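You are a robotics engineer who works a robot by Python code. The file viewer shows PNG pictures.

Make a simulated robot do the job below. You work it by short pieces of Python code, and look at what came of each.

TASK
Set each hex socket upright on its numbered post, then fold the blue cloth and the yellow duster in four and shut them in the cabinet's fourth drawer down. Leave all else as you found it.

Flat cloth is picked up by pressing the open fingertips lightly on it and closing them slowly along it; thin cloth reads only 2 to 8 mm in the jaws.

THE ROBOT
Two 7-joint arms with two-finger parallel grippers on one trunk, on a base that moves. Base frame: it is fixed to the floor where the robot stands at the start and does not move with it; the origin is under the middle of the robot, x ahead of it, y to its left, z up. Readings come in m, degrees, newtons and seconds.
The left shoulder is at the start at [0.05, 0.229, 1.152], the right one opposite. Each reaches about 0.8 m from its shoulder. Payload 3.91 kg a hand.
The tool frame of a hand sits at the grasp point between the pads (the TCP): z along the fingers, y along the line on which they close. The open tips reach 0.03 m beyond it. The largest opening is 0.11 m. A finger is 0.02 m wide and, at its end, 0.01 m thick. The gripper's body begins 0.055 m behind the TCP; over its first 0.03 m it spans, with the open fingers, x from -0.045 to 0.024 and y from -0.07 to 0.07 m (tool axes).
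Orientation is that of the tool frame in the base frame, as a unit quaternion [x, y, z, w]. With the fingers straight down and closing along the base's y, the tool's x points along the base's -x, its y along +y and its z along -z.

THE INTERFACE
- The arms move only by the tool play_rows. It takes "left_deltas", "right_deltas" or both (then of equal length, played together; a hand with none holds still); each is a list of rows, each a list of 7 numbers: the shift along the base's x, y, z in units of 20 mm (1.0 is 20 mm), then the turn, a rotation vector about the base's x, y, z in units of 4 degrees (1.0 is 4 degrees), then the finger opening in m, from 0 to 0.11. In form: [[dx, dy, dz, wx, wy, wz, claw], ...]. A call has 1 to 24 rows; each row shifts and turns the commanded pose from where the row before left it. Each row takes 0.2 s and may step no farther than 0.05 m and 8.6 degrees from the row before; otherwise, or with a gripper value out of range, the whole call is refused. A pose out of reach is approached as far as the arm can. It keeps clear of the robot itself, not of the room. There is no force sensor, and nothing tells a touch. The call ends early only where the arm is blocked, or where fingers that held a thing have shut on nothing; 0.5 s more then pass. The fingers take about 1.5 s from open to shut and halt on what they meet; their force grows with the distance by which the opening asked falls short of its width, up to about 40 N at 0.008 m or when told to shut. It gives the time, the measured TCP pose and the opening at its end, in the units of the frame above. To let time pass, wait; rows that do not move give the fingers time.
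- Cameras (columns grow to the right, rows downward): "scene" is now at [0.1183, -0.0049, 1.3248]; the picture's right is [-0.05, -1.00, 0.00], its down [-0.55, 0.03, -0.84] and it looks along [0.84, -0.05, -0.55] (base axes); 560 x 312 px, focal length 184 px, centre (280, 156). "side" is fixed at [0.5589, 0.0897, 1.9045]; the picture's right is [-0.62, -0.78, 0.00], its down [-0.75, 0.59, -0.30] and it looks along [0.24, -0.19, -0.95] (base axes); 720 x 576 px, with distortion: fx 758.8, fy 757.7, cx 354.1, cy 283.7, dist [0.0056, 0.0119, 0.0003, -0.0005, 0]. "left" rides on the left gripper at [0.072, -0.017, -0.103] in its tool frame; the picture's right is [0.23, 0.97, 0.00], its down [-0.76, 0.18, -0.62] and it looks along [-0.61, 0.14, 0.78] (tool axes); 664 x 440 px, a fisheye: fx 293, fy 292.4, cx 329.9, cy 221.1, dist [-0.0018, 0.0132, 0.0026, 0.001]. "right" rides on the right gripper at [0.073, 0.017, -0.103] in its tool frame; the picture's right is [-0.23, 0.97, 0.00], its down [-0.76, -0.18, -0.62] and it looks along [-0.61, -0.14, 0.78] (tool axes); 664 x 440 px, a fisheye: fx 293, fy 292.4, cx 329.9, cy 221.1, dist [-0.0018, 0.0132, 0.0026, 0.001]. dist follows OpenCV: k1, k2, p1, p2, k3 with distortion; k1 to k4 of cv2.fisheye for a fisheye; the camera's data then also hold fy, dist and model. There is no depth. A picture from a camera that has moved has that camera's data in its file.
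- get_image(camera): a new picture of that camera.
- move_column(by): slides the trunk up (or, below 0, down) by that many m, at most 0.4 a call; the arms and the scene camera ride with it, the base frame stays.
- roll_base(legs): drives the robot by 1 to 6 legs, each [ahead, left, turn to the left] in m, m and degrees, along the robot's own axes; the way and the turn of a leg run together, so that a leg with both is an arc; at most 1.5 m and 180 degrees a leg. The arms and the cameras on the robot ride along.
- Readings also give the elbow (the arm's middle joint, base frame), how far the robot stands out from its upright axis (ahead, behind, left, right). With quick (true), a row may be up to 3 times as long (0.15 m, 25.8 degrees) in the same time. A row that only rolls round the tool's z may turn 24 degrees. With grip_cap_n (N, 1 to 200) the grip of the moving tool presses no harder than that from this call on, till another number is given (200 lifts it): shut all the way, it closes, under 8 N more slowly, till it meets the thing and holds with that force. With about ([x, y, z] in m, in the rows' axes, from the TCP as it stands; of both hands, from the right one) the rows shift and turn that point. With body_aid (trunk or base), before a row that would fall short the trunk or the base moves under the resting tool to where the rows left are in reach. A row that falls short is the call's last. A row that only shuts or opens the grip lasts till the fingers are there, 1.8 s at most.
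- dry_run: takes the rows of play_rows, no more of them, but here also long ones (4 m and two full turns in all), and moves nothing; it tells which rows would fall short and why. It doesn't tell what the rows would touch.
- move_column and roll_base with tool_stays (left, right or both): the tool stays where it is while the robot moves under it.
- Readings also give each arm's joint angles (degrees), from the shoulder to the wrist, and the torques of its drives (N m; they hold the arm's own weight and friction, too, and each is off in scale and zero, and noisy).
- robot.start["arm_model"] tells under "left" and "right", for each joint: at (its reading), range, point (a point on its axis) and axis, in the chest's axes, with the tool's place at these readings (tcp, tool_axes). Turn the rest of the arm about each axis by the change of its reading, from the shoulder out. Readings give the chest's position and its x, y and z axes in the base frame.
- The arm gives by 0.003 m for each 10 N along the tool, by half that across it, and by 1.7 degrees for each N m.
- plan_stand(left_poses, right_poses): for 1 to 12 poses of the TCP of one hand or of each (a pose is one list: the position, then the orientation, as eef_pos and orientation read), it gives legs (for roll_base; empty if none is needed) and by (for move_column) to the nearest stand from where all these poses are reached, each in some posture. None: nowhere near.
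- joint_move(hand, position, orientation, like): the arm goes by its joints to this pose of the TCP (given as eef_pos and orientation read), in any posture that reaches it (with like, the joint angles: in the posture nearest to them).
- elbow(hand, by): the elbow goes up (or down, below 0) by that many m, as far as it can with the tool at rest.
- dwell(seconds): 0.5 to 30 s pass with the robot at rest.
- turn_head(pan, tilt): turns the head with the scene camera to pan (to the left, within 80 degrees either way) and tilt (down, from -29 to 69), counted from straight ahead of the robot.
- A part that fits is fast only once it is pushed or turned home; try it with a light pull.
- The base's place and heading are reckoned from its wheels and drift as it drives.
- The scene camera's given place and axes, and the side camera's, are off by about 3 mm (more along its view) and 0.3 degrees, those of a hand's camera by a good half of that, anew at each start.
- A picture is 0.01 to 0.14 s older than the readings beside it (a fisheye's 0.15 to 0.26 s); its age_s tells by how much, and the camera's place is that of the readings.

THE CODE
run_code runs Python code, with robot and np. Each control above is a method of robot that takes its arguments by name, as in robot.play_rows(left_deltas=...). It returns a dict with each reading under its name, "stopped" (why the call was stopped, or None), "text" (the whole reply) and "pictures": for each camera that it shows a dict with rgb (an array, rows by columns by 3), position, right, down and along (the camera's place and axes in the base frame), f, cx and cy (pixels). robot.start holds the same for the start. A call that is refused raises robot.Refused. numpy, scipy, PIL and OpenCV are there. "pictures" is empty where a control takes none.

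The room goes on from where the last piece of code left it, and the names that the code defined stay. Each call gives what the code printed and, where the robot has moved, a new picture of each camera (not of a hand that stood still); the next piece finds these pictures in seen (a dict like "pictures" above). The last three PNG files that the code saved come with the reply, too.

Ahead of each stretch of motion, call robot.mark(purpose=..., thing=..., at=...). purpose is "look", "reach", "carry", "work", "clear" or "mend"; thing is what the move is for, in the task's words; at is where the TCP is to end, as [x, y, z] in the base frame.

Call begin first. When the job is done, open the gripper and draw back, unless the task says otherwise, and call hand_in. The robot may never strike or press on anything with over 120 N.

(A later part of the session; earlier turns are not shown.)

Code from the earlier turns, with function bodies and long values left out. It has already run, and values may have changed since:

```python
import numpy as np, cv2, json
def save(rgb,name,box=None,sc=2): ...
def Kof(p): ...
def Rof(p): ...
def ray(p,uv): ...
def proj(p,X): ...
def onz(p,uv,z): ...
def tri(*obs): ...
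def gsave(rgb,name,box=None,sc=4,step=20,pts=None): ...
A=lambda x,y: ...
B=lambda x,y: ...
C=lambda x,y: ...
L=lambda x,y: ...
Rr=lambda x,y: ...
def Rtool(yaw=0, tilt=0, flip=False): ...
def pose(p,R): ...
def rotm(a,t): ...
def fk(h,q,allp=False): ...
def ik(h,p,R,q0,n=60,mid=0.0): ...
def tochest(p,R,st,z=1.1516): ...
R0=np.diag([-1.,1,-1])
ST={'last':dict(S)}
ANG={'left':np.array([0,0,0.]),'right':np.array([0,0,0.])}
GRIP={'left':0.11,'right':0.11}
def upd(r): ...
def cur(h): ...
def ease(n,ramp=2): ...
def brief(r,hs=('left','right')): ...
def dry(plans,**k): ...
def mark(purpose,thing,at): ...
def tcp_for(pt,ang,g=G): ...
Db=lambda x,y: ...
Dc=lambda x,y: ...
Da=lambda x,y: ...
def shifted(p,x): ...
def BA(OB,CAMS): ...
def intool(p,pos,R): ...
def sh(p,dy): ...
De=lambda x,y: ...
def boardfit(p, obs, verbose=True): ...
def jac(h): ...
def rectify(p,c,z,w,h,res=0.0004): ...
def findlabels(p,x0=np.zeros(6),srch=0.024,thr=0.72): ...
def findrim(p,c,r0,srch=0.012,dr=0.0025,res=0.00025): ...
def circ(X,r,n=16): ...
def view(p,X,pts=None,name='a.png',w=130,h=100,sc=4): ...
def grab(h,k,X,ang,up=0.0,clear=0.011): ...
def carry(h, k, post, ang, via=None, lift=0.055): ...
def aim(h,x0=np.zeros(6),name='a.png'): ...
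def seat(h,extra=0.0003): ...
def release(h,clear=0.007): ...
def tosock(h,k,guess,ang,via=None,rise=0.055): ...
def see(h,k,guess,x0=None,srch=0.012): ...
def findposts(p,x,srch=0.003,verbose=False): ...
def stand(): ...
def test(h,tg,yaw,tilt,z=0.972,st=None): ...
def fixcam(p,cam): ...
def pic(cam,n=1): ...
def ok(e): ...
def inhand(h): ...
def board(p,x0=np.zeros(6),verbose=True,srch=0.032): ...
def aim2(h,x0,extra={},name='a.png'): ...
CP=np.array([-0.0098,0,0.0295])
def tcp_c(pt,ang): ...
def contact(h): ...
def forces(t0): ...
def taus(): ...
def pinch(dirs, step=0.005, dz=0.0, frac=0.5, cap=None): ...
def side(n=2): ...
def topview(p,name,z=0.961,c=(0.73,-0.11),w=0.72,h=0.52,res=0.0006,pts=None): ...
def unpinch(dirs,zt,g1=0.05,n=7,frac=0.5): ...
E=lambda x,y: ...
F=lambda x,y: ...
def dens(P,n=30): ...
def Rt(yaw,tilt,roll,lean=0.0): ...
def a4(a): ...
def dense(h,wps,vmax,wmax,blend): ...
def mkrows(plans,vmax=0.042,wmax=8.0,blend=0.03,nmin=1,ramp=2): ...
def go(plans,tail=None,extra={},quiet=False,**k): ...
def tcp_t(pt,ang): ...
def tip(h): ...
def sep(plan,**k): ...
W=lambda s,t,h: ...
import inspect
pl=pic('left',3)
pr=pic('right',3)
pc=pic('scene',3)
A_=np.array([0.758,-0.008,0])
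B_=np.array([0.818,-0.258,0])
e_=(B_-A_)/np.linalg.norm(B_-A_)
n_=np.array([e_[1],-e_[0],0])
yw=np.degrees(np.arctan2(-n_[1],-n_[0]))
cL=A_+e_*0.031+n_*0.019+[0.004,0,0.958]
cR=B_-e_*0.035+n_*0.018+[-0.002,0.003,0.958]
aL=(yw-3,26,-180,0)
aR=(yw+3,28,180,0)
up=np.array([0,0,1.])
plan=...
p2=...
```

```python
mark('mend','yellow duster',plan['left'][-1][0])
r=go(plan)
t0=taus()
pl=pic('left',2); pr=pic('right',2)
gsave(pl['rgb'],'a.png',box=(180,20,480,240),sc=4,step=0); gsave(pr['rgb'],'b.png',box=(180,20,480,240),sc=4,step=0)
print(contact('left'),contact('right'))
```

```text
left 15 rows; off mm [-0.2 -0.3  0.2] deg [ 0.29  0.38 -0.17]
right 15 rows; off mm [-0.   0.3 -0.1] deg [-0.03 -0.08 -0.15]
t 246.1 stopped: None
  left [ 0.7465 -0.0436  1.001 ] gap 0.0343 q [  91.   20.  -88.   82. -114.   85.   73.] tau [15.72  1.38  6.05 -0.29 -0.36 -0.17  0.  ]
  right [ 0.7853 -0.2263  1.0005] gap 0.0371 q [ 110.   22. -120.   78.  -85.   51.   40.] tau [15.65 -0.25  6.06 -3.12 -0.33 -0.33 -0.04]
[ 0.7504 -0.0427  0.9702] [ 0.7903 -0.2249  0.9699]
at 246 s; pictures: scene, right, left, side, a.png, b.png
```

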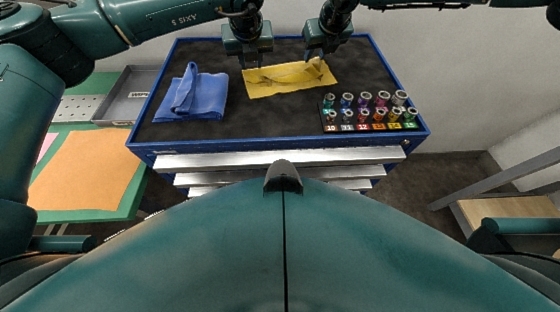

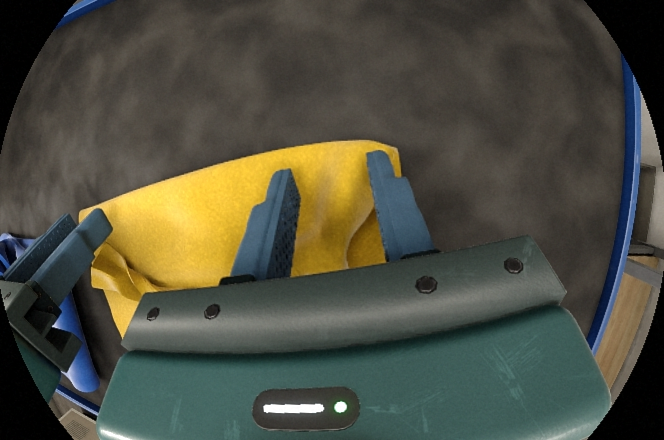

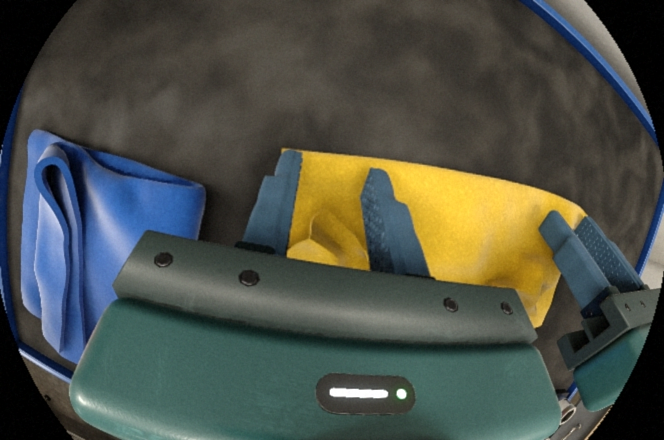

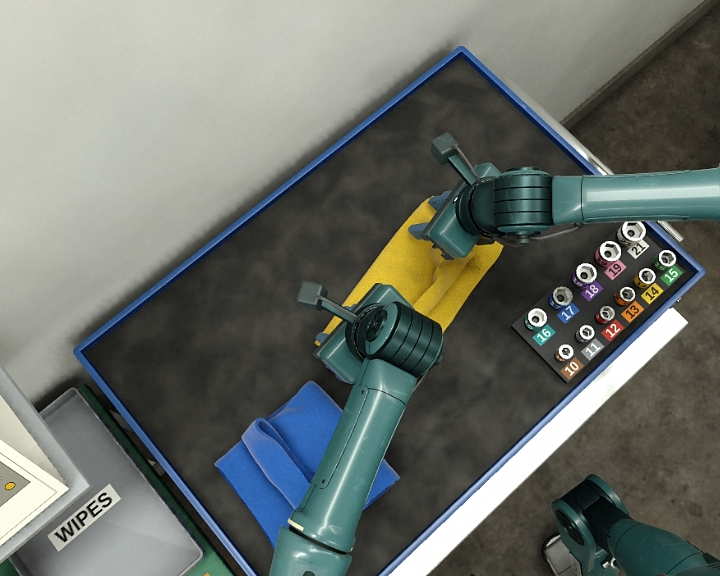

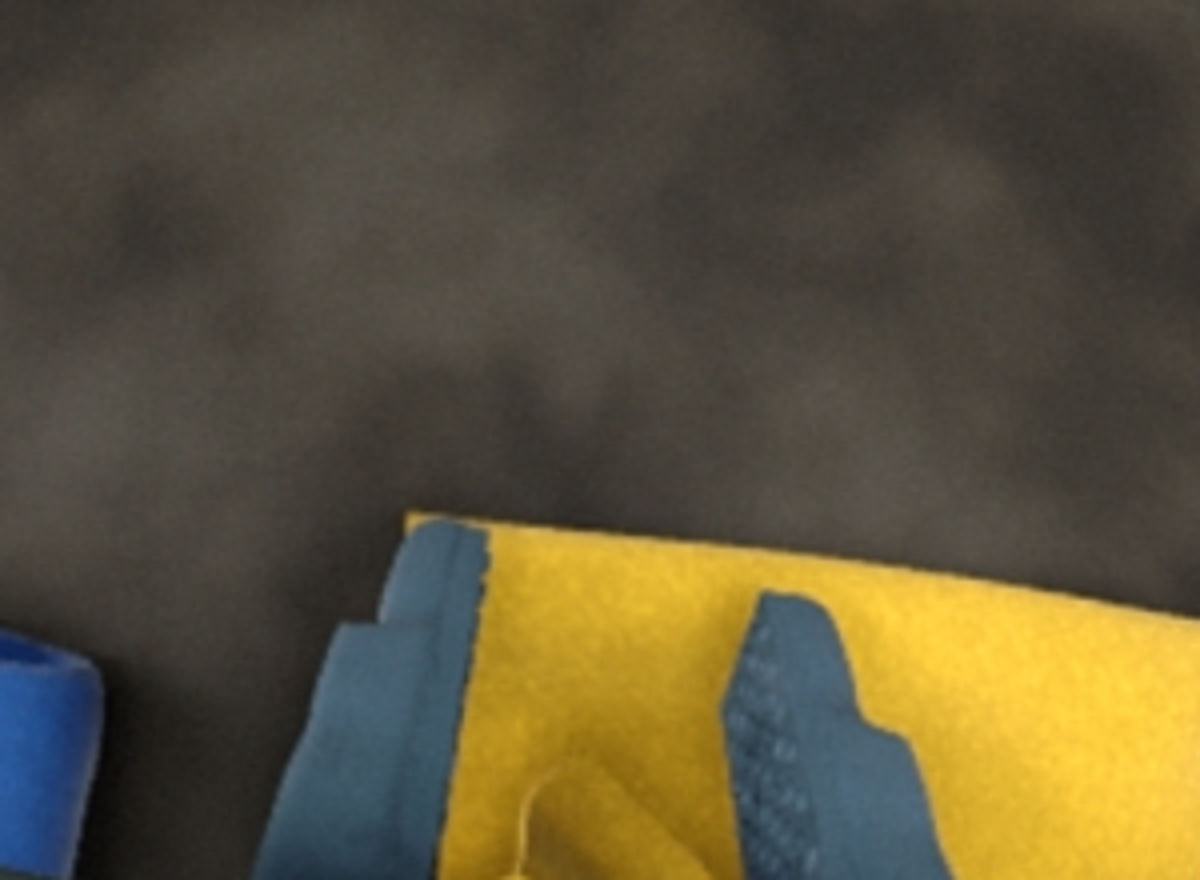

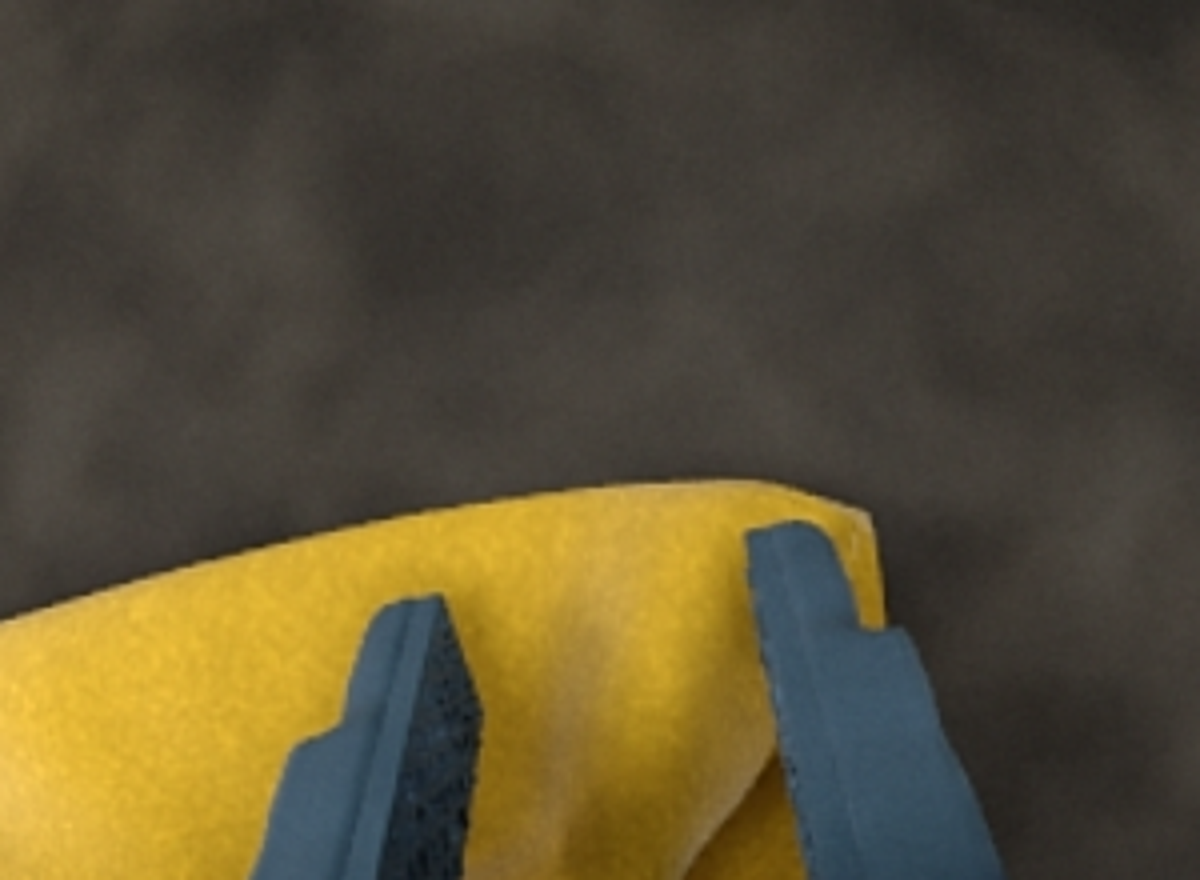

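```python
def foot(h,g=None,pt=None,ang=None):
    g=g or ST['last'][h+'_finger_gap']; c=contact(h) if pt is None else np.array(pt); R=cur(h)[1] if ang is None else Rt(*ang); y=R[:,1]
    return [c+y*s for s in (-g/2-0.01,-g/2,g/2,g/2+0.01)]
topview(pl,'a.png',0.961,contact('left')[:2],0.16,0.12,0.0002,foot('left'))
topview(pr,'b.png',0.961,contact('right')[:2],0.16,0.12,0.0002,foot('right'))
```

```text
at 246 s; pictures: a.png, b.png
```

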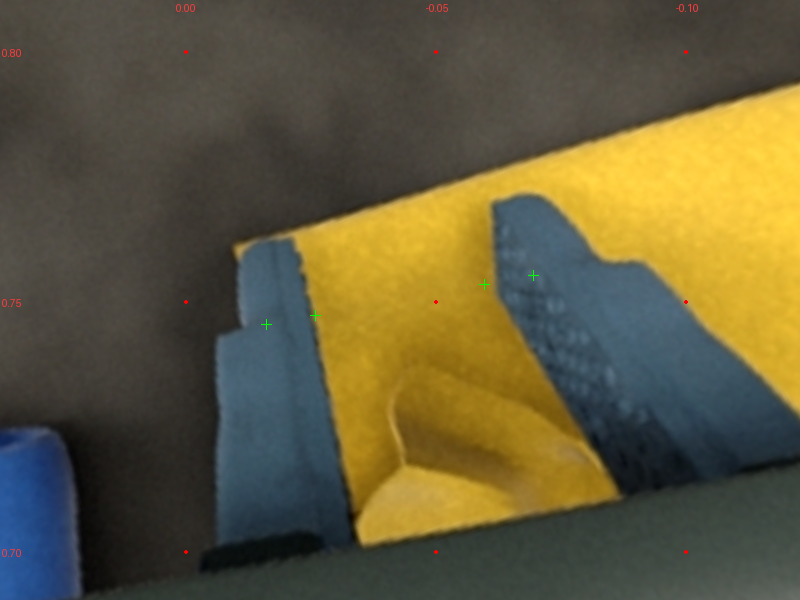

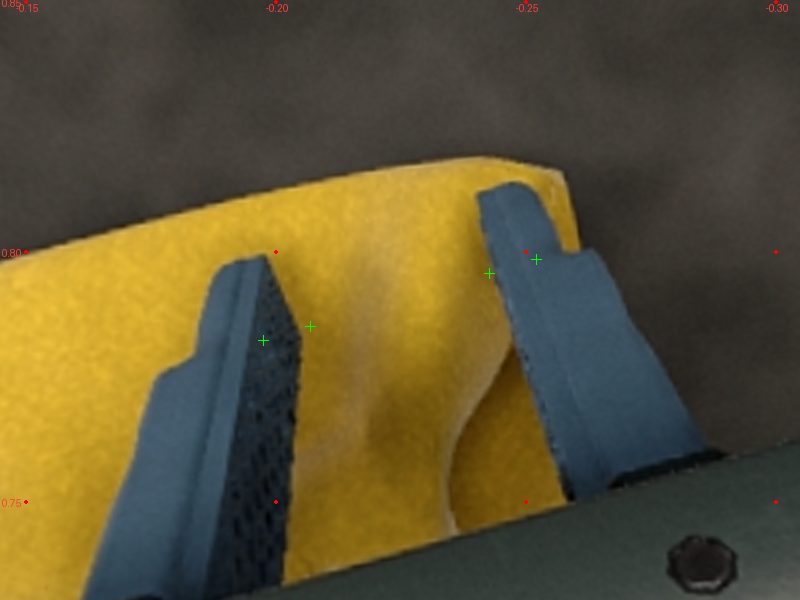

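```python
cL=cL+e_*0.0015
mark('mend','yellow duster',tcp_c(cL,aL))
r=go({'left':[(tcp_c(cL,aL),aL,0.036,0.3)],'right':[(tcp_c(cR,aR),aR,0.036,0.3)]})
forces(t0)
```

```text
left 3 rows; off mm [-0.3 -0.2 -0. ] deg [-0.14 -0.24  0.41]
right 3 rows; off mm [ 0.1 -0.5  1. ] deg [-0.12 -0.23  0.3 ]
t 247.3 stopped: None
  left [ 0.7468 -0.045   0.9888] gap 0.0343 q [  90.   20.  -89.   83. -115.   84.   75.] tau [15.4   0.4   6.1  -0.3  -0.29 -0.12  0.01]
  right [ 0.7854 -0.2271  0.9896] gap 0.0343 q [ 109.   22. -120.   78.  -86.   50.   40.] tau [14.29 -0.03  4.53 -2.16 -0.17 -0.16 -0.07]
left force ~ [-0.6  1.6  0.8] contact pt [ 0.751  -0.0443  0.958 ]
right force ~ [2.3 1.3 2.1] contact pt [ 0.7905 -0.2257  0.959 ]
at 247 s; pictures: scene, right, left, side
```

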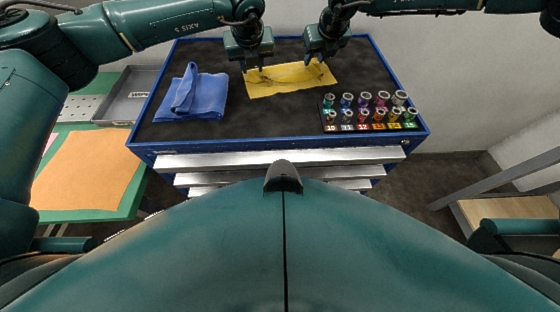

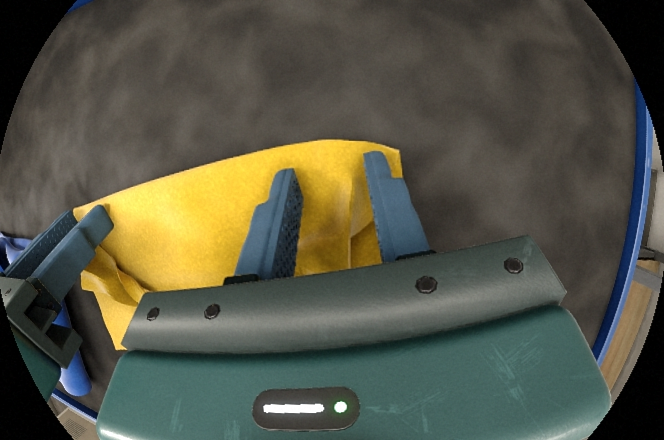

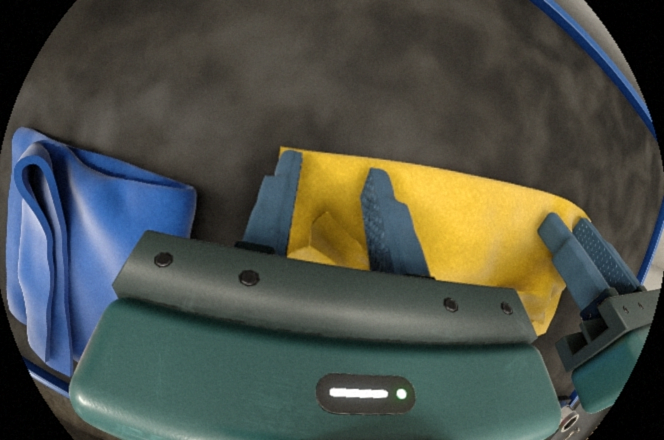

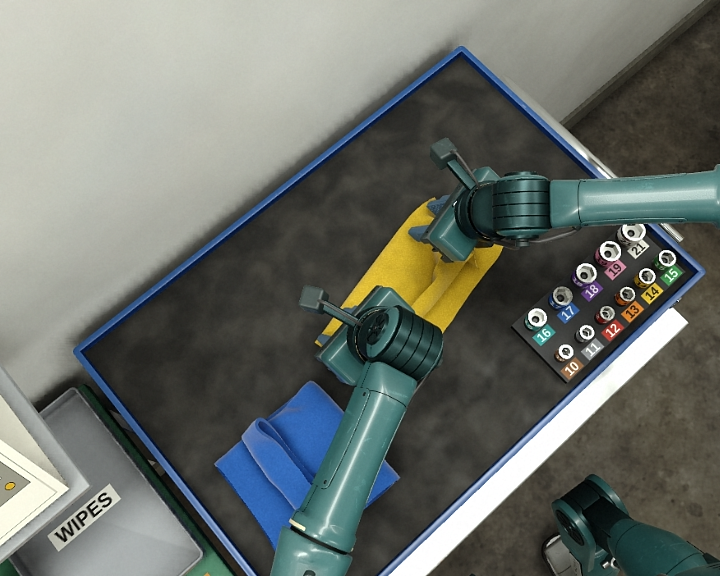

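```python
r=upd(robot.play_rows(left_deltas=[[0,0,-0.0025/0.02,0,0,0,0.036]],right_deltas=[[0,0,-0.0012/0.02,0,0,0,0.036]]))
forces(t0); brief(r)
```

```text
left force ~ [-0.1  1.5  3.9] contact pt [ 0.7507 -0.0443  0.9573]
right force ~ [2.2 0.1 4. ] contact pt [ 0.7906 -0.2257  0.9588]
t 248.1 stopped: None
  left [ 0.7464 -0.045   0.9881] gap 0.0343 q [  90.   20.  -89.   83. -115.   84.   75.] tau [13.71  0.35  4.92 -0.2   0.11 -0.04  0.06]
  right [ 0.7855 -0.2271  0.9894] gap 0.0343 q [ 109.   22. -120.   78.  -86.   50.   40.] tau [13.26 -0.83  4.16 -1.73  0.07  0.   -0.07]
at 248 s; pictures: scene, side
```

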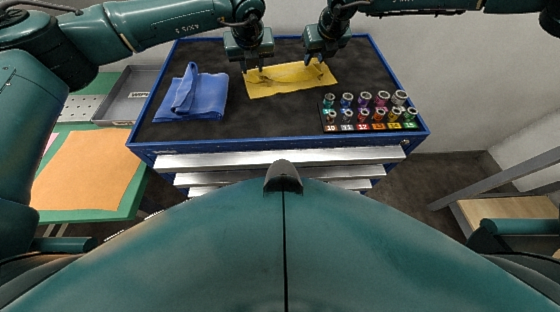

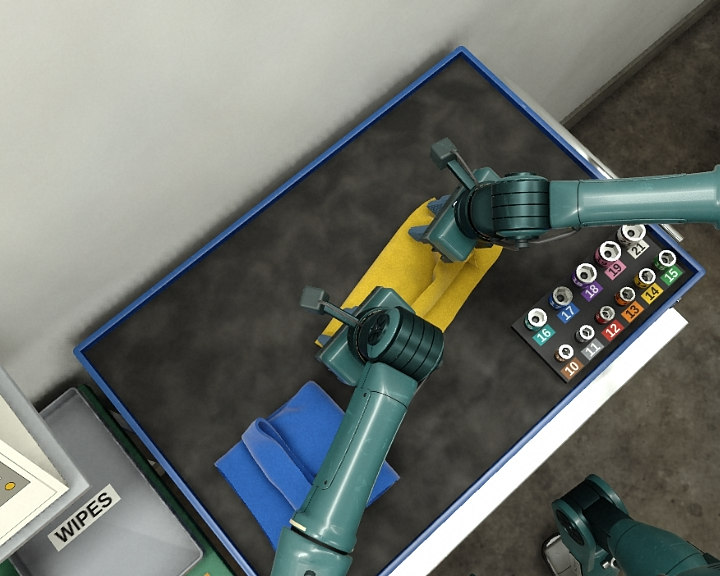

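```python
dL=-cur('left')[1][:,1]*np.sign(cur('left')[1][1,1]); dR=cur('right')[1][:,1]*np.sign(cur('right')[1][1,1]); dL[2]=0; dR[2]=0; print(dL,dR)
r=pinch({'left':dL,'right':dR},step=0.005,dz=-0.0003)
forces(t0)
pl=pic('left',2); pr=pic('right',2)
gsave(pl['rgb'],'a.png',box=(180,60,480,280),sc=3.5,step=0); gsave(pr['rgb'],'b.png',box=(180,60,480,280),sc=3.5,step=0)
```

```text
[ 0.1875 -0.9823  0.    ] [-0.2809  0.9597  0.    ]
t 250.4 stopped: None
  left [ 0.7496 -0.0595  0.988 ] gap 0.0028 q [  90.   18.  -89.   80. -115.   84.   75.] tau [13.14  0.34  4.61 -0.31  0.05 -0.3   0.02]
  right [ 0.7807 -0.2129  0.9895] gap 0.0032 q [ 109.   21. -120.   78.  -86.   50.   42.] tau [13.27 -0.86  4.31 -1.99  0.12 -0.11 -0.08]
left force ~ [-1.3  2.   5.3] contact pt [ 0.7538 -0.0588  0.9572]
right force ~ [ 1.2 -0.2  4.2] contact pt [ 0.7858 -0.2115  0.9589]
at 250 s; pictures: scene, right, left, side, a.png, b.png
```

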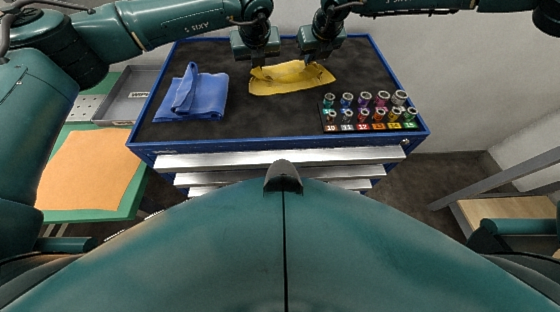

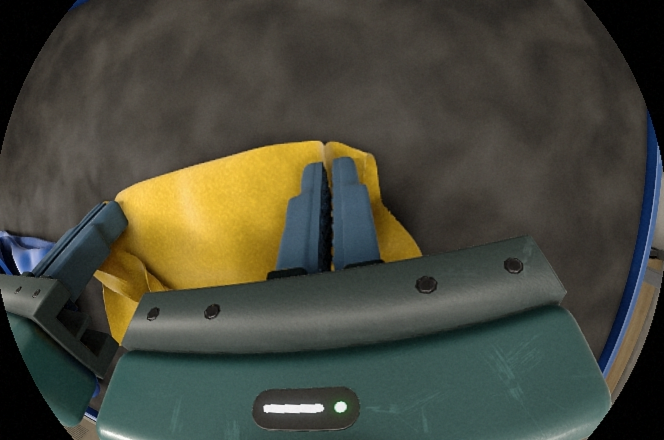

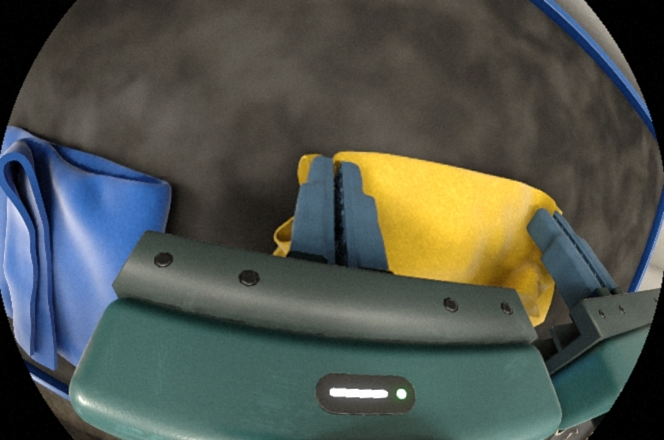

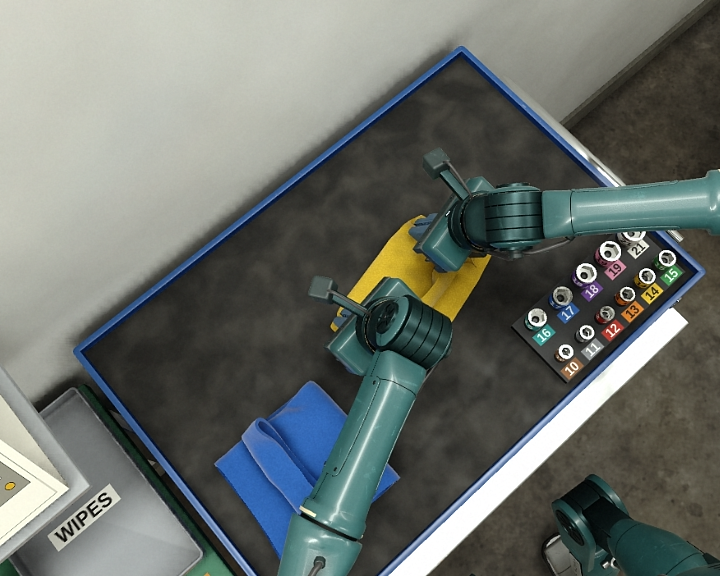

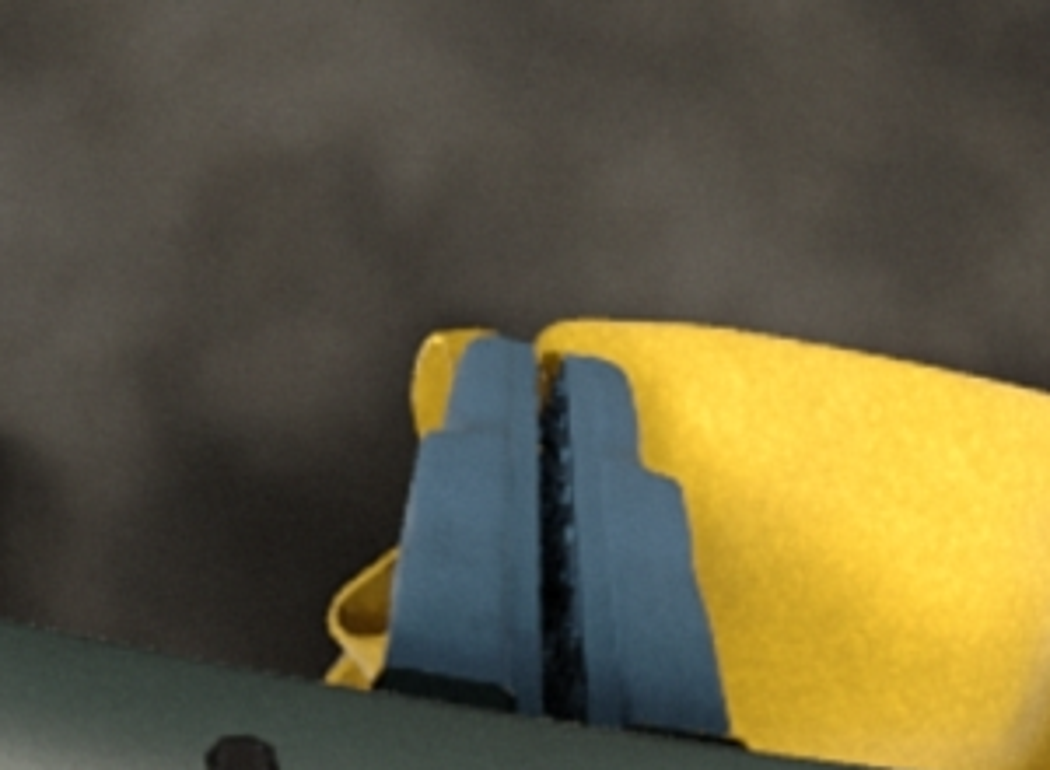

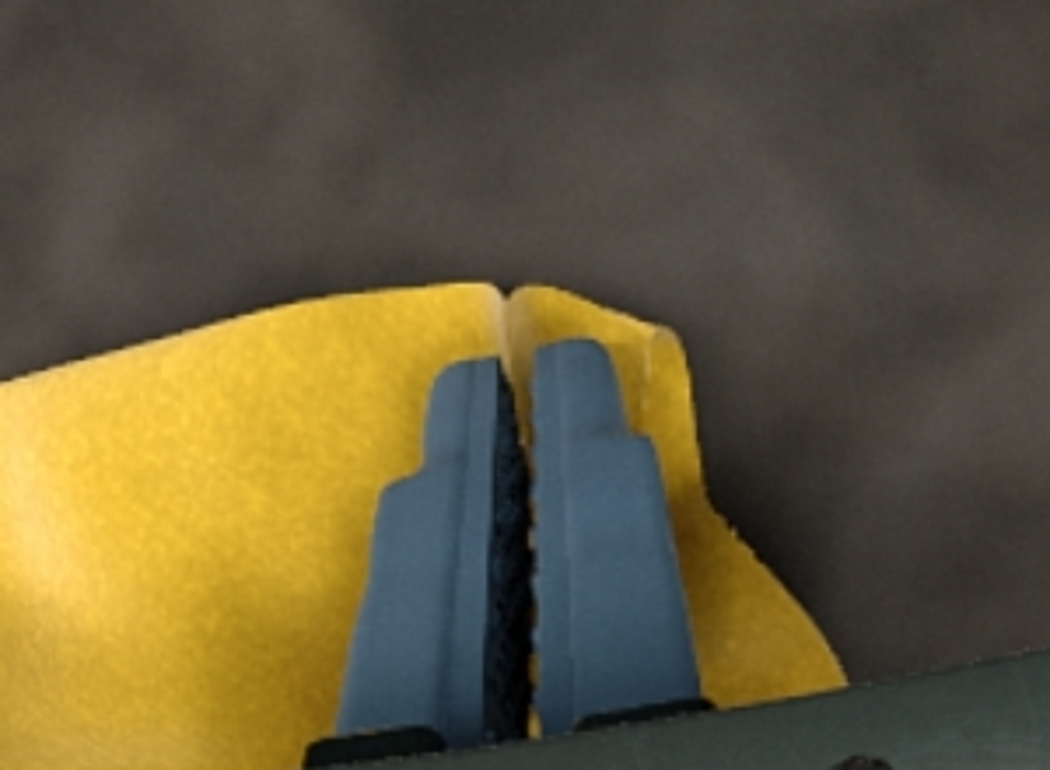

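```python
gL=contact('left').copy(); gR=contact('right').copy(); gL[2]=gR[2]=0.958
def both(off,sp=1.0,dl=(0,0,0),dr=(0,0,0)): return (tcp_c(gL+off+np.array(dl),aL),aL,0.0,sp),(tcp_c(gR+off+np.array(dr),aR),aR,0.0,sp)
W=[both(n_*0.0+up*0.03,0.5),both(n_*0.02+up*0.095,0.6),both(n_*0.08+up*0.14,0.6)]
plan={'left':[w[0] for w in W],'right':[w[1] for w in W]}
r=dry(plan); sep(plan)
if 'every row' in r['text']:
    mark('mend','yellow duster',plan['left'][-1][0])
    r=go(plan)
    pc=pic('scene',4); gsave(pc['rgb'],'c.png',box=(200,0,380,130),sc=7,step=0)
```

```text
10 rows; every row is in reach
sep [0.156 0.156 0.156 0.156 0.156 0.156 0.156 0.156 0.156 0.156]
left 10 rows; off mm [ 0.1 -0.1 -2.2] deg [ 0.19  0.01 -0.09]
right 10 rows; off mm [ 0.7 -0.3 -3.1] deg [-0.15  0.13  0.19]
t 252.9 stopped: None
  left [ 0.672  -0.0783  1.1266] gap 0.0028 q [ 104.   18.  -81.   92. -103.  100.   81.] tau [13.98  1.02  5.91 -1.68 -0.34 -0.05 -0.01]
  right [ 0.7037 -0.2319  1.1255] gap 0.0032 q [ 127.   31. -115.   95.  -78.   64.   44.] tau [12.97 -1.22  6.1  -3.43 -0.32 -0.3  -0.11]
at 254 s; pictures: scene, right, left, side, c.png
```

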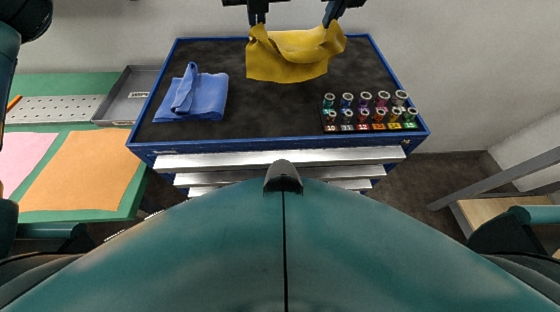

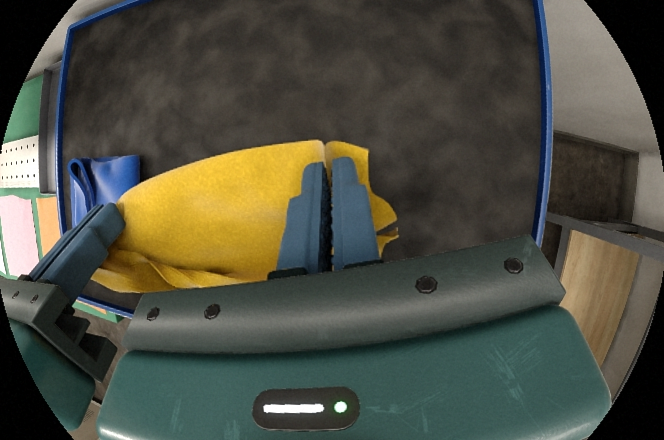

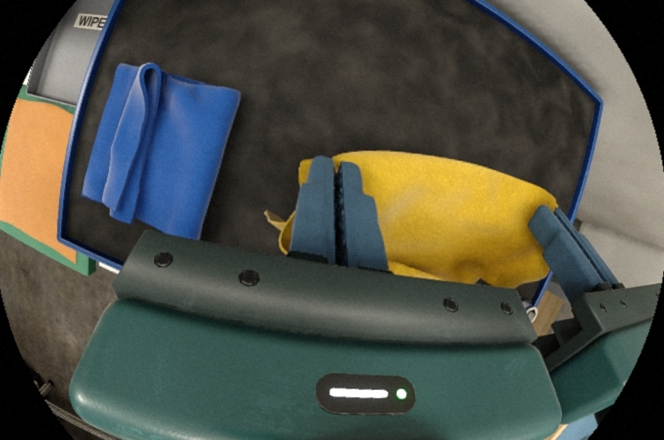

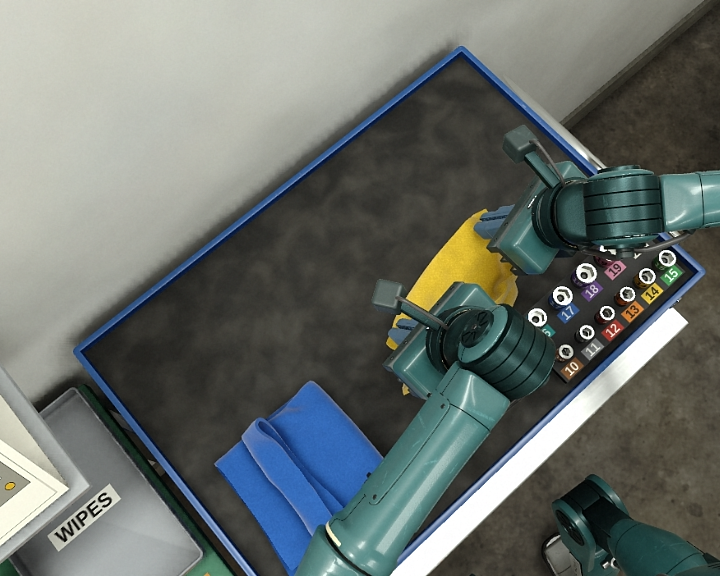

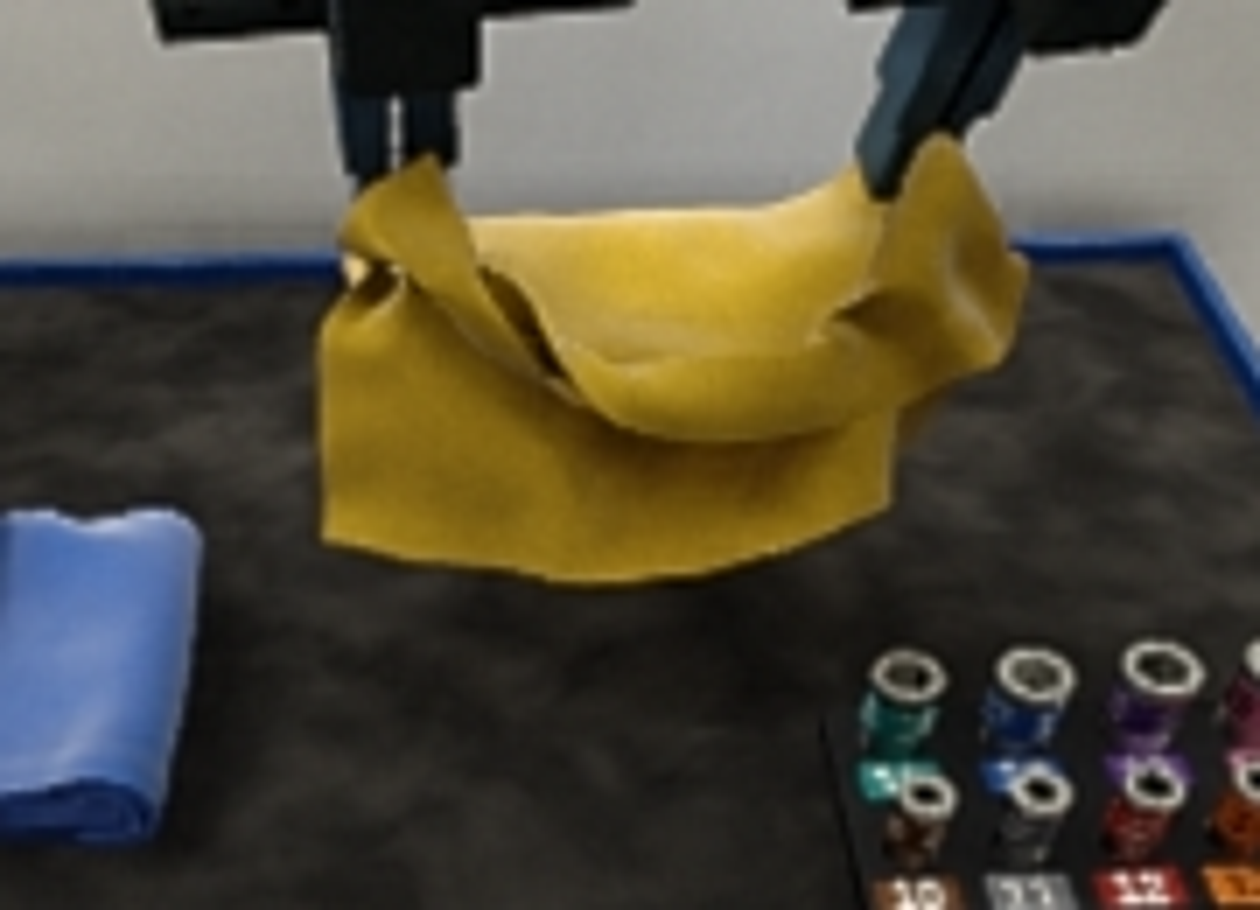

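```python
hL=contact('left').copy(); hR=contact('right').copy(); print(hL,hR)
for tl in (75,90,105):
    bL=(aL[0],tl-1,-180,0); bR=(aR[0],tl+1,180,0); off=-n_*0.03+up*0.012
    plan={'left':[(tcp_c(hL+off,bL),bL,0.0)],'right':[(tcp_c(hR+off,bR),bR,0.0)]}
    r=dry(plan)
sep(plan)
```

```text
[ 0.6761 -0.0775  1.0958] [ 0.7086 -0.2305  1.0948]
9 rows; every row is in reach
10 rows; right hand would fall short: row 8, 9 (row 8: joint 5 at its end (1 is at the shoulder); short by 0.001 m and 6.0 degrees; another posture of the arm reaches the last pose; with body_aid the robot looks for a place from which the rows are in reach)
12 rows; right hand would fall short: row 8, 9, 10, 11 (row 8: joint 5 at its end (1 is at the shoulder); short by 0.001 m and 6.0 degrees; another posture of the arm reaches the last pose; with body_aid the robot looks for a place from which the rows are in reach)
sep [0.156 0.156 0.156 0.156 0.156 0.156 0.156 0.156 0.156 0.156 0.156 0.156]
at 254 s; pictures: scene, side
```

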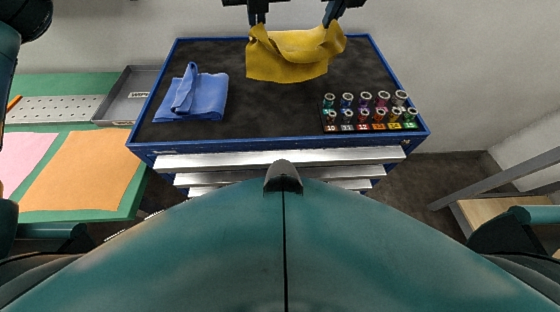

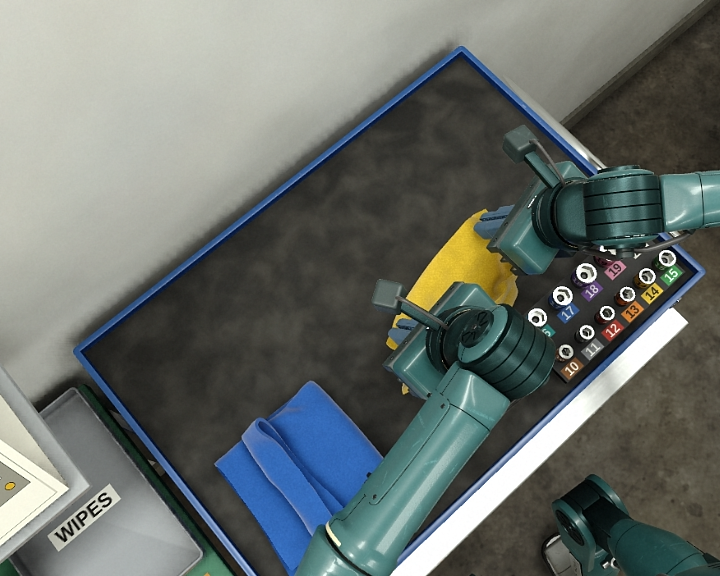

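```python
for tl,dn,du in ((90,0.0,0.06),(90,0.03,0.10),(90,-0.0,0.012),(100,0.0,0.10),(85,0.0,0.03)):
    bL=(aL[0],tl-1,-180,0); bR=(aR[0],tl+1,180,0); off=-n_*dn+up*du
    plan={'left':[(tcp_c(hL+off,bL),bL,0.0)],'right':[(tcp_c(hR+off,bR),bR,0.0)]}
    print(tl,dn,du,end=' '); r=dry(plan)
```

```text
90 0.0 0.06 10 rows; right hand would fall short: row 9 (row 9: joint 5 at its end (1 is at the shoulder); short by 0.004 m and 5.0 degrees; another posture of the arm reaches the last pose; with body_aid the robot looks for a place from which the rows are in reach)
90 0.03 0.1 10 rows; every row is in reach
90 -0.0 0.012 10 rows; right hand would fall short: row 8, 9 (row 8: joint 5 at its end (1 is at the shoulder); short by 0.003 m and 6.0 degrees; another posture of the arm reaches the last pose; with body_aid the robot looks for a place from which the rows are in reach)
100 0.0 0.1 12 rows; right hand would fall short: row 10, 11 (row 10: joint 5 at its end (1 is at the shoulder); short by 0.007 m and 7.0 degrees; another posture of the arm reaches the last pose; with body_aid the robot looks for a place from which the rows are in reach)
85 0.0 0.03 10 rows; right hand would fall short: row 9 (row 9: joint 5 at its end (1 is at the shoulder); short by 0.002 m and 4.0 degrees; another posture of the arm reaches the last pose; with body_aid the robot looks for a place from which the rows are in reach)
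at 254 s; pictures: scene, side
```

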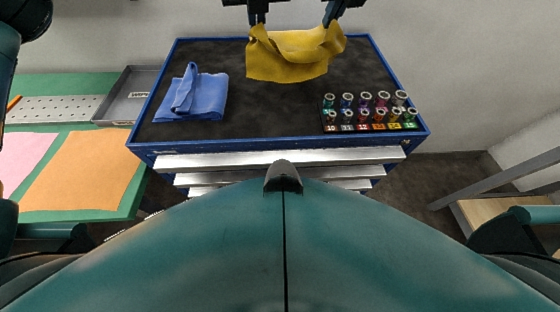

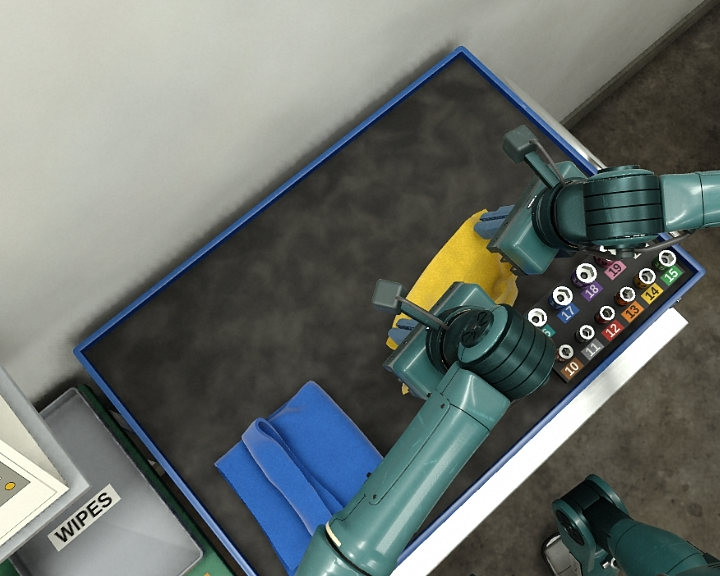

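```python
tl,dn,du=90,0.03,0.10
bL=(aL[0],tl-1,-180,0); bR=(aR[0],tl+1,180,0); off=-n_*dn+up*du
plan={'left':[(tcp_c(hL+off,bL),bL,0.0)],'right':[(tcp_c(hR+off,bR),bR,0.0)]}
mark('mend','yellow duster',plan['left'][-1][0])
r=go(plan)
pc=pic('scene',4); gsave(pc['rgb'],'c.png',box=(200,0,380,130),sc=7,step=0)
```

```text
left 10 rows; off mm [-0.5 -0.5 -0.3] deg [-0.25  0.2  -0.27]
right 10 rows; off mm [-0.5 -0.5 -4.5] deg [-1.24  4.18 -0.06]
t 256.3 stopped: None
  left [ 0.6759 -0.0763  1.2058] gap 0.0028 q [ 123.   16. -110.  116. -149.   99.  112.] tau [11.47  1.8   5.1  -3.43 -0.72  0.32 -0.03]
  right [ 0.7088 -0.2324  1.1996] gap 0.0032 q [  91.   48.  -79.  123. -164.   60.   77.] tau [11.98  0.02  6.47 -0.79 -0.97 -0.22 -0.01]
at 257 s; pictures: scene, right, left, side, c.png
```

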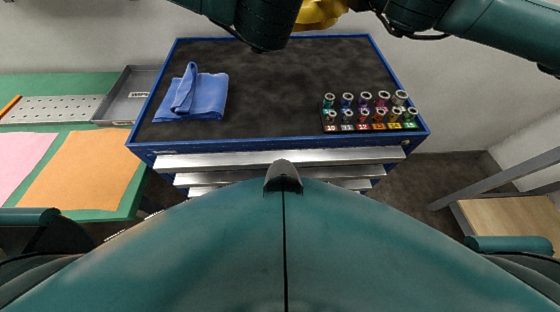

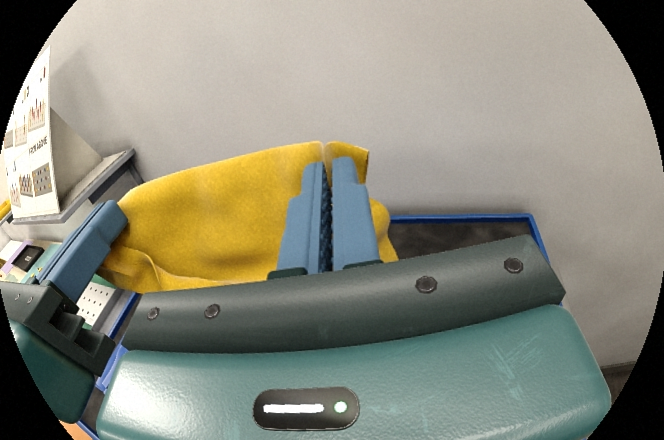

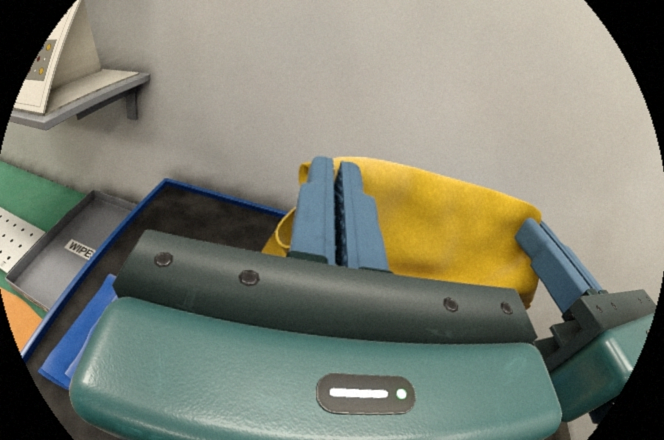

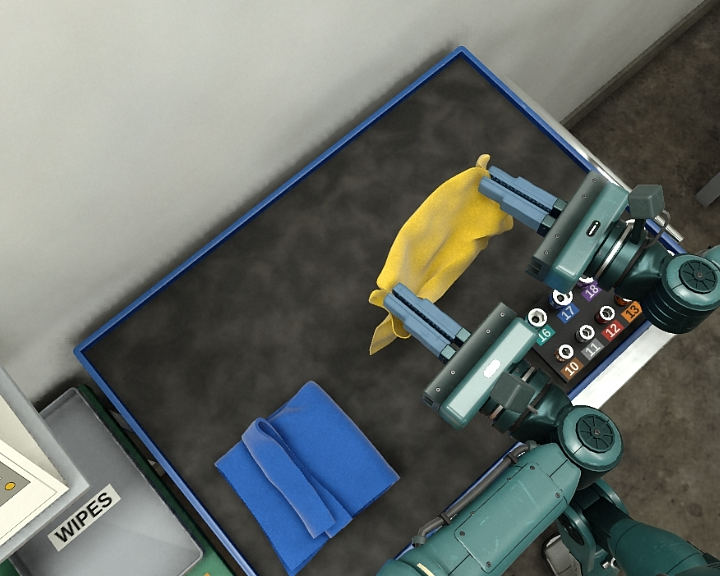

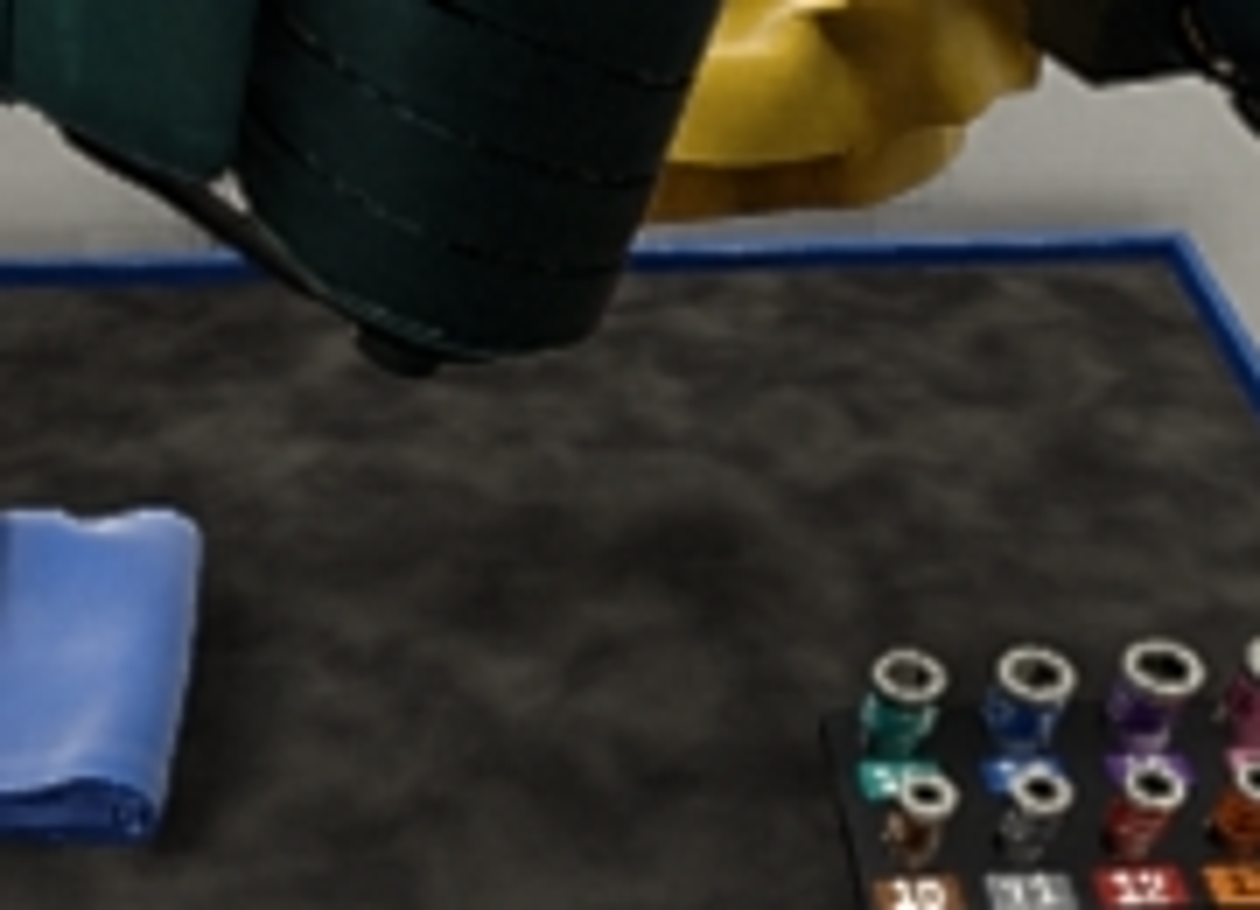

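```python
ps=side(5); gsave(ps['rgb'],'a.png',box=(340,130,560,380),sc=4.5,step=0)
pr=pic('right',3); gsave(pr['rgb'],'b.png',box=(60,120,420,320),sc=3.5,step=0)
pc=pic('scene',6); gsave(np.clip(pc['rgb']*1.3,0,255),'c.png',box=(270,0,370,50),sc=12,step=0)
```

```text
at 257 s; pictures: a.png, b.png, c.png
```

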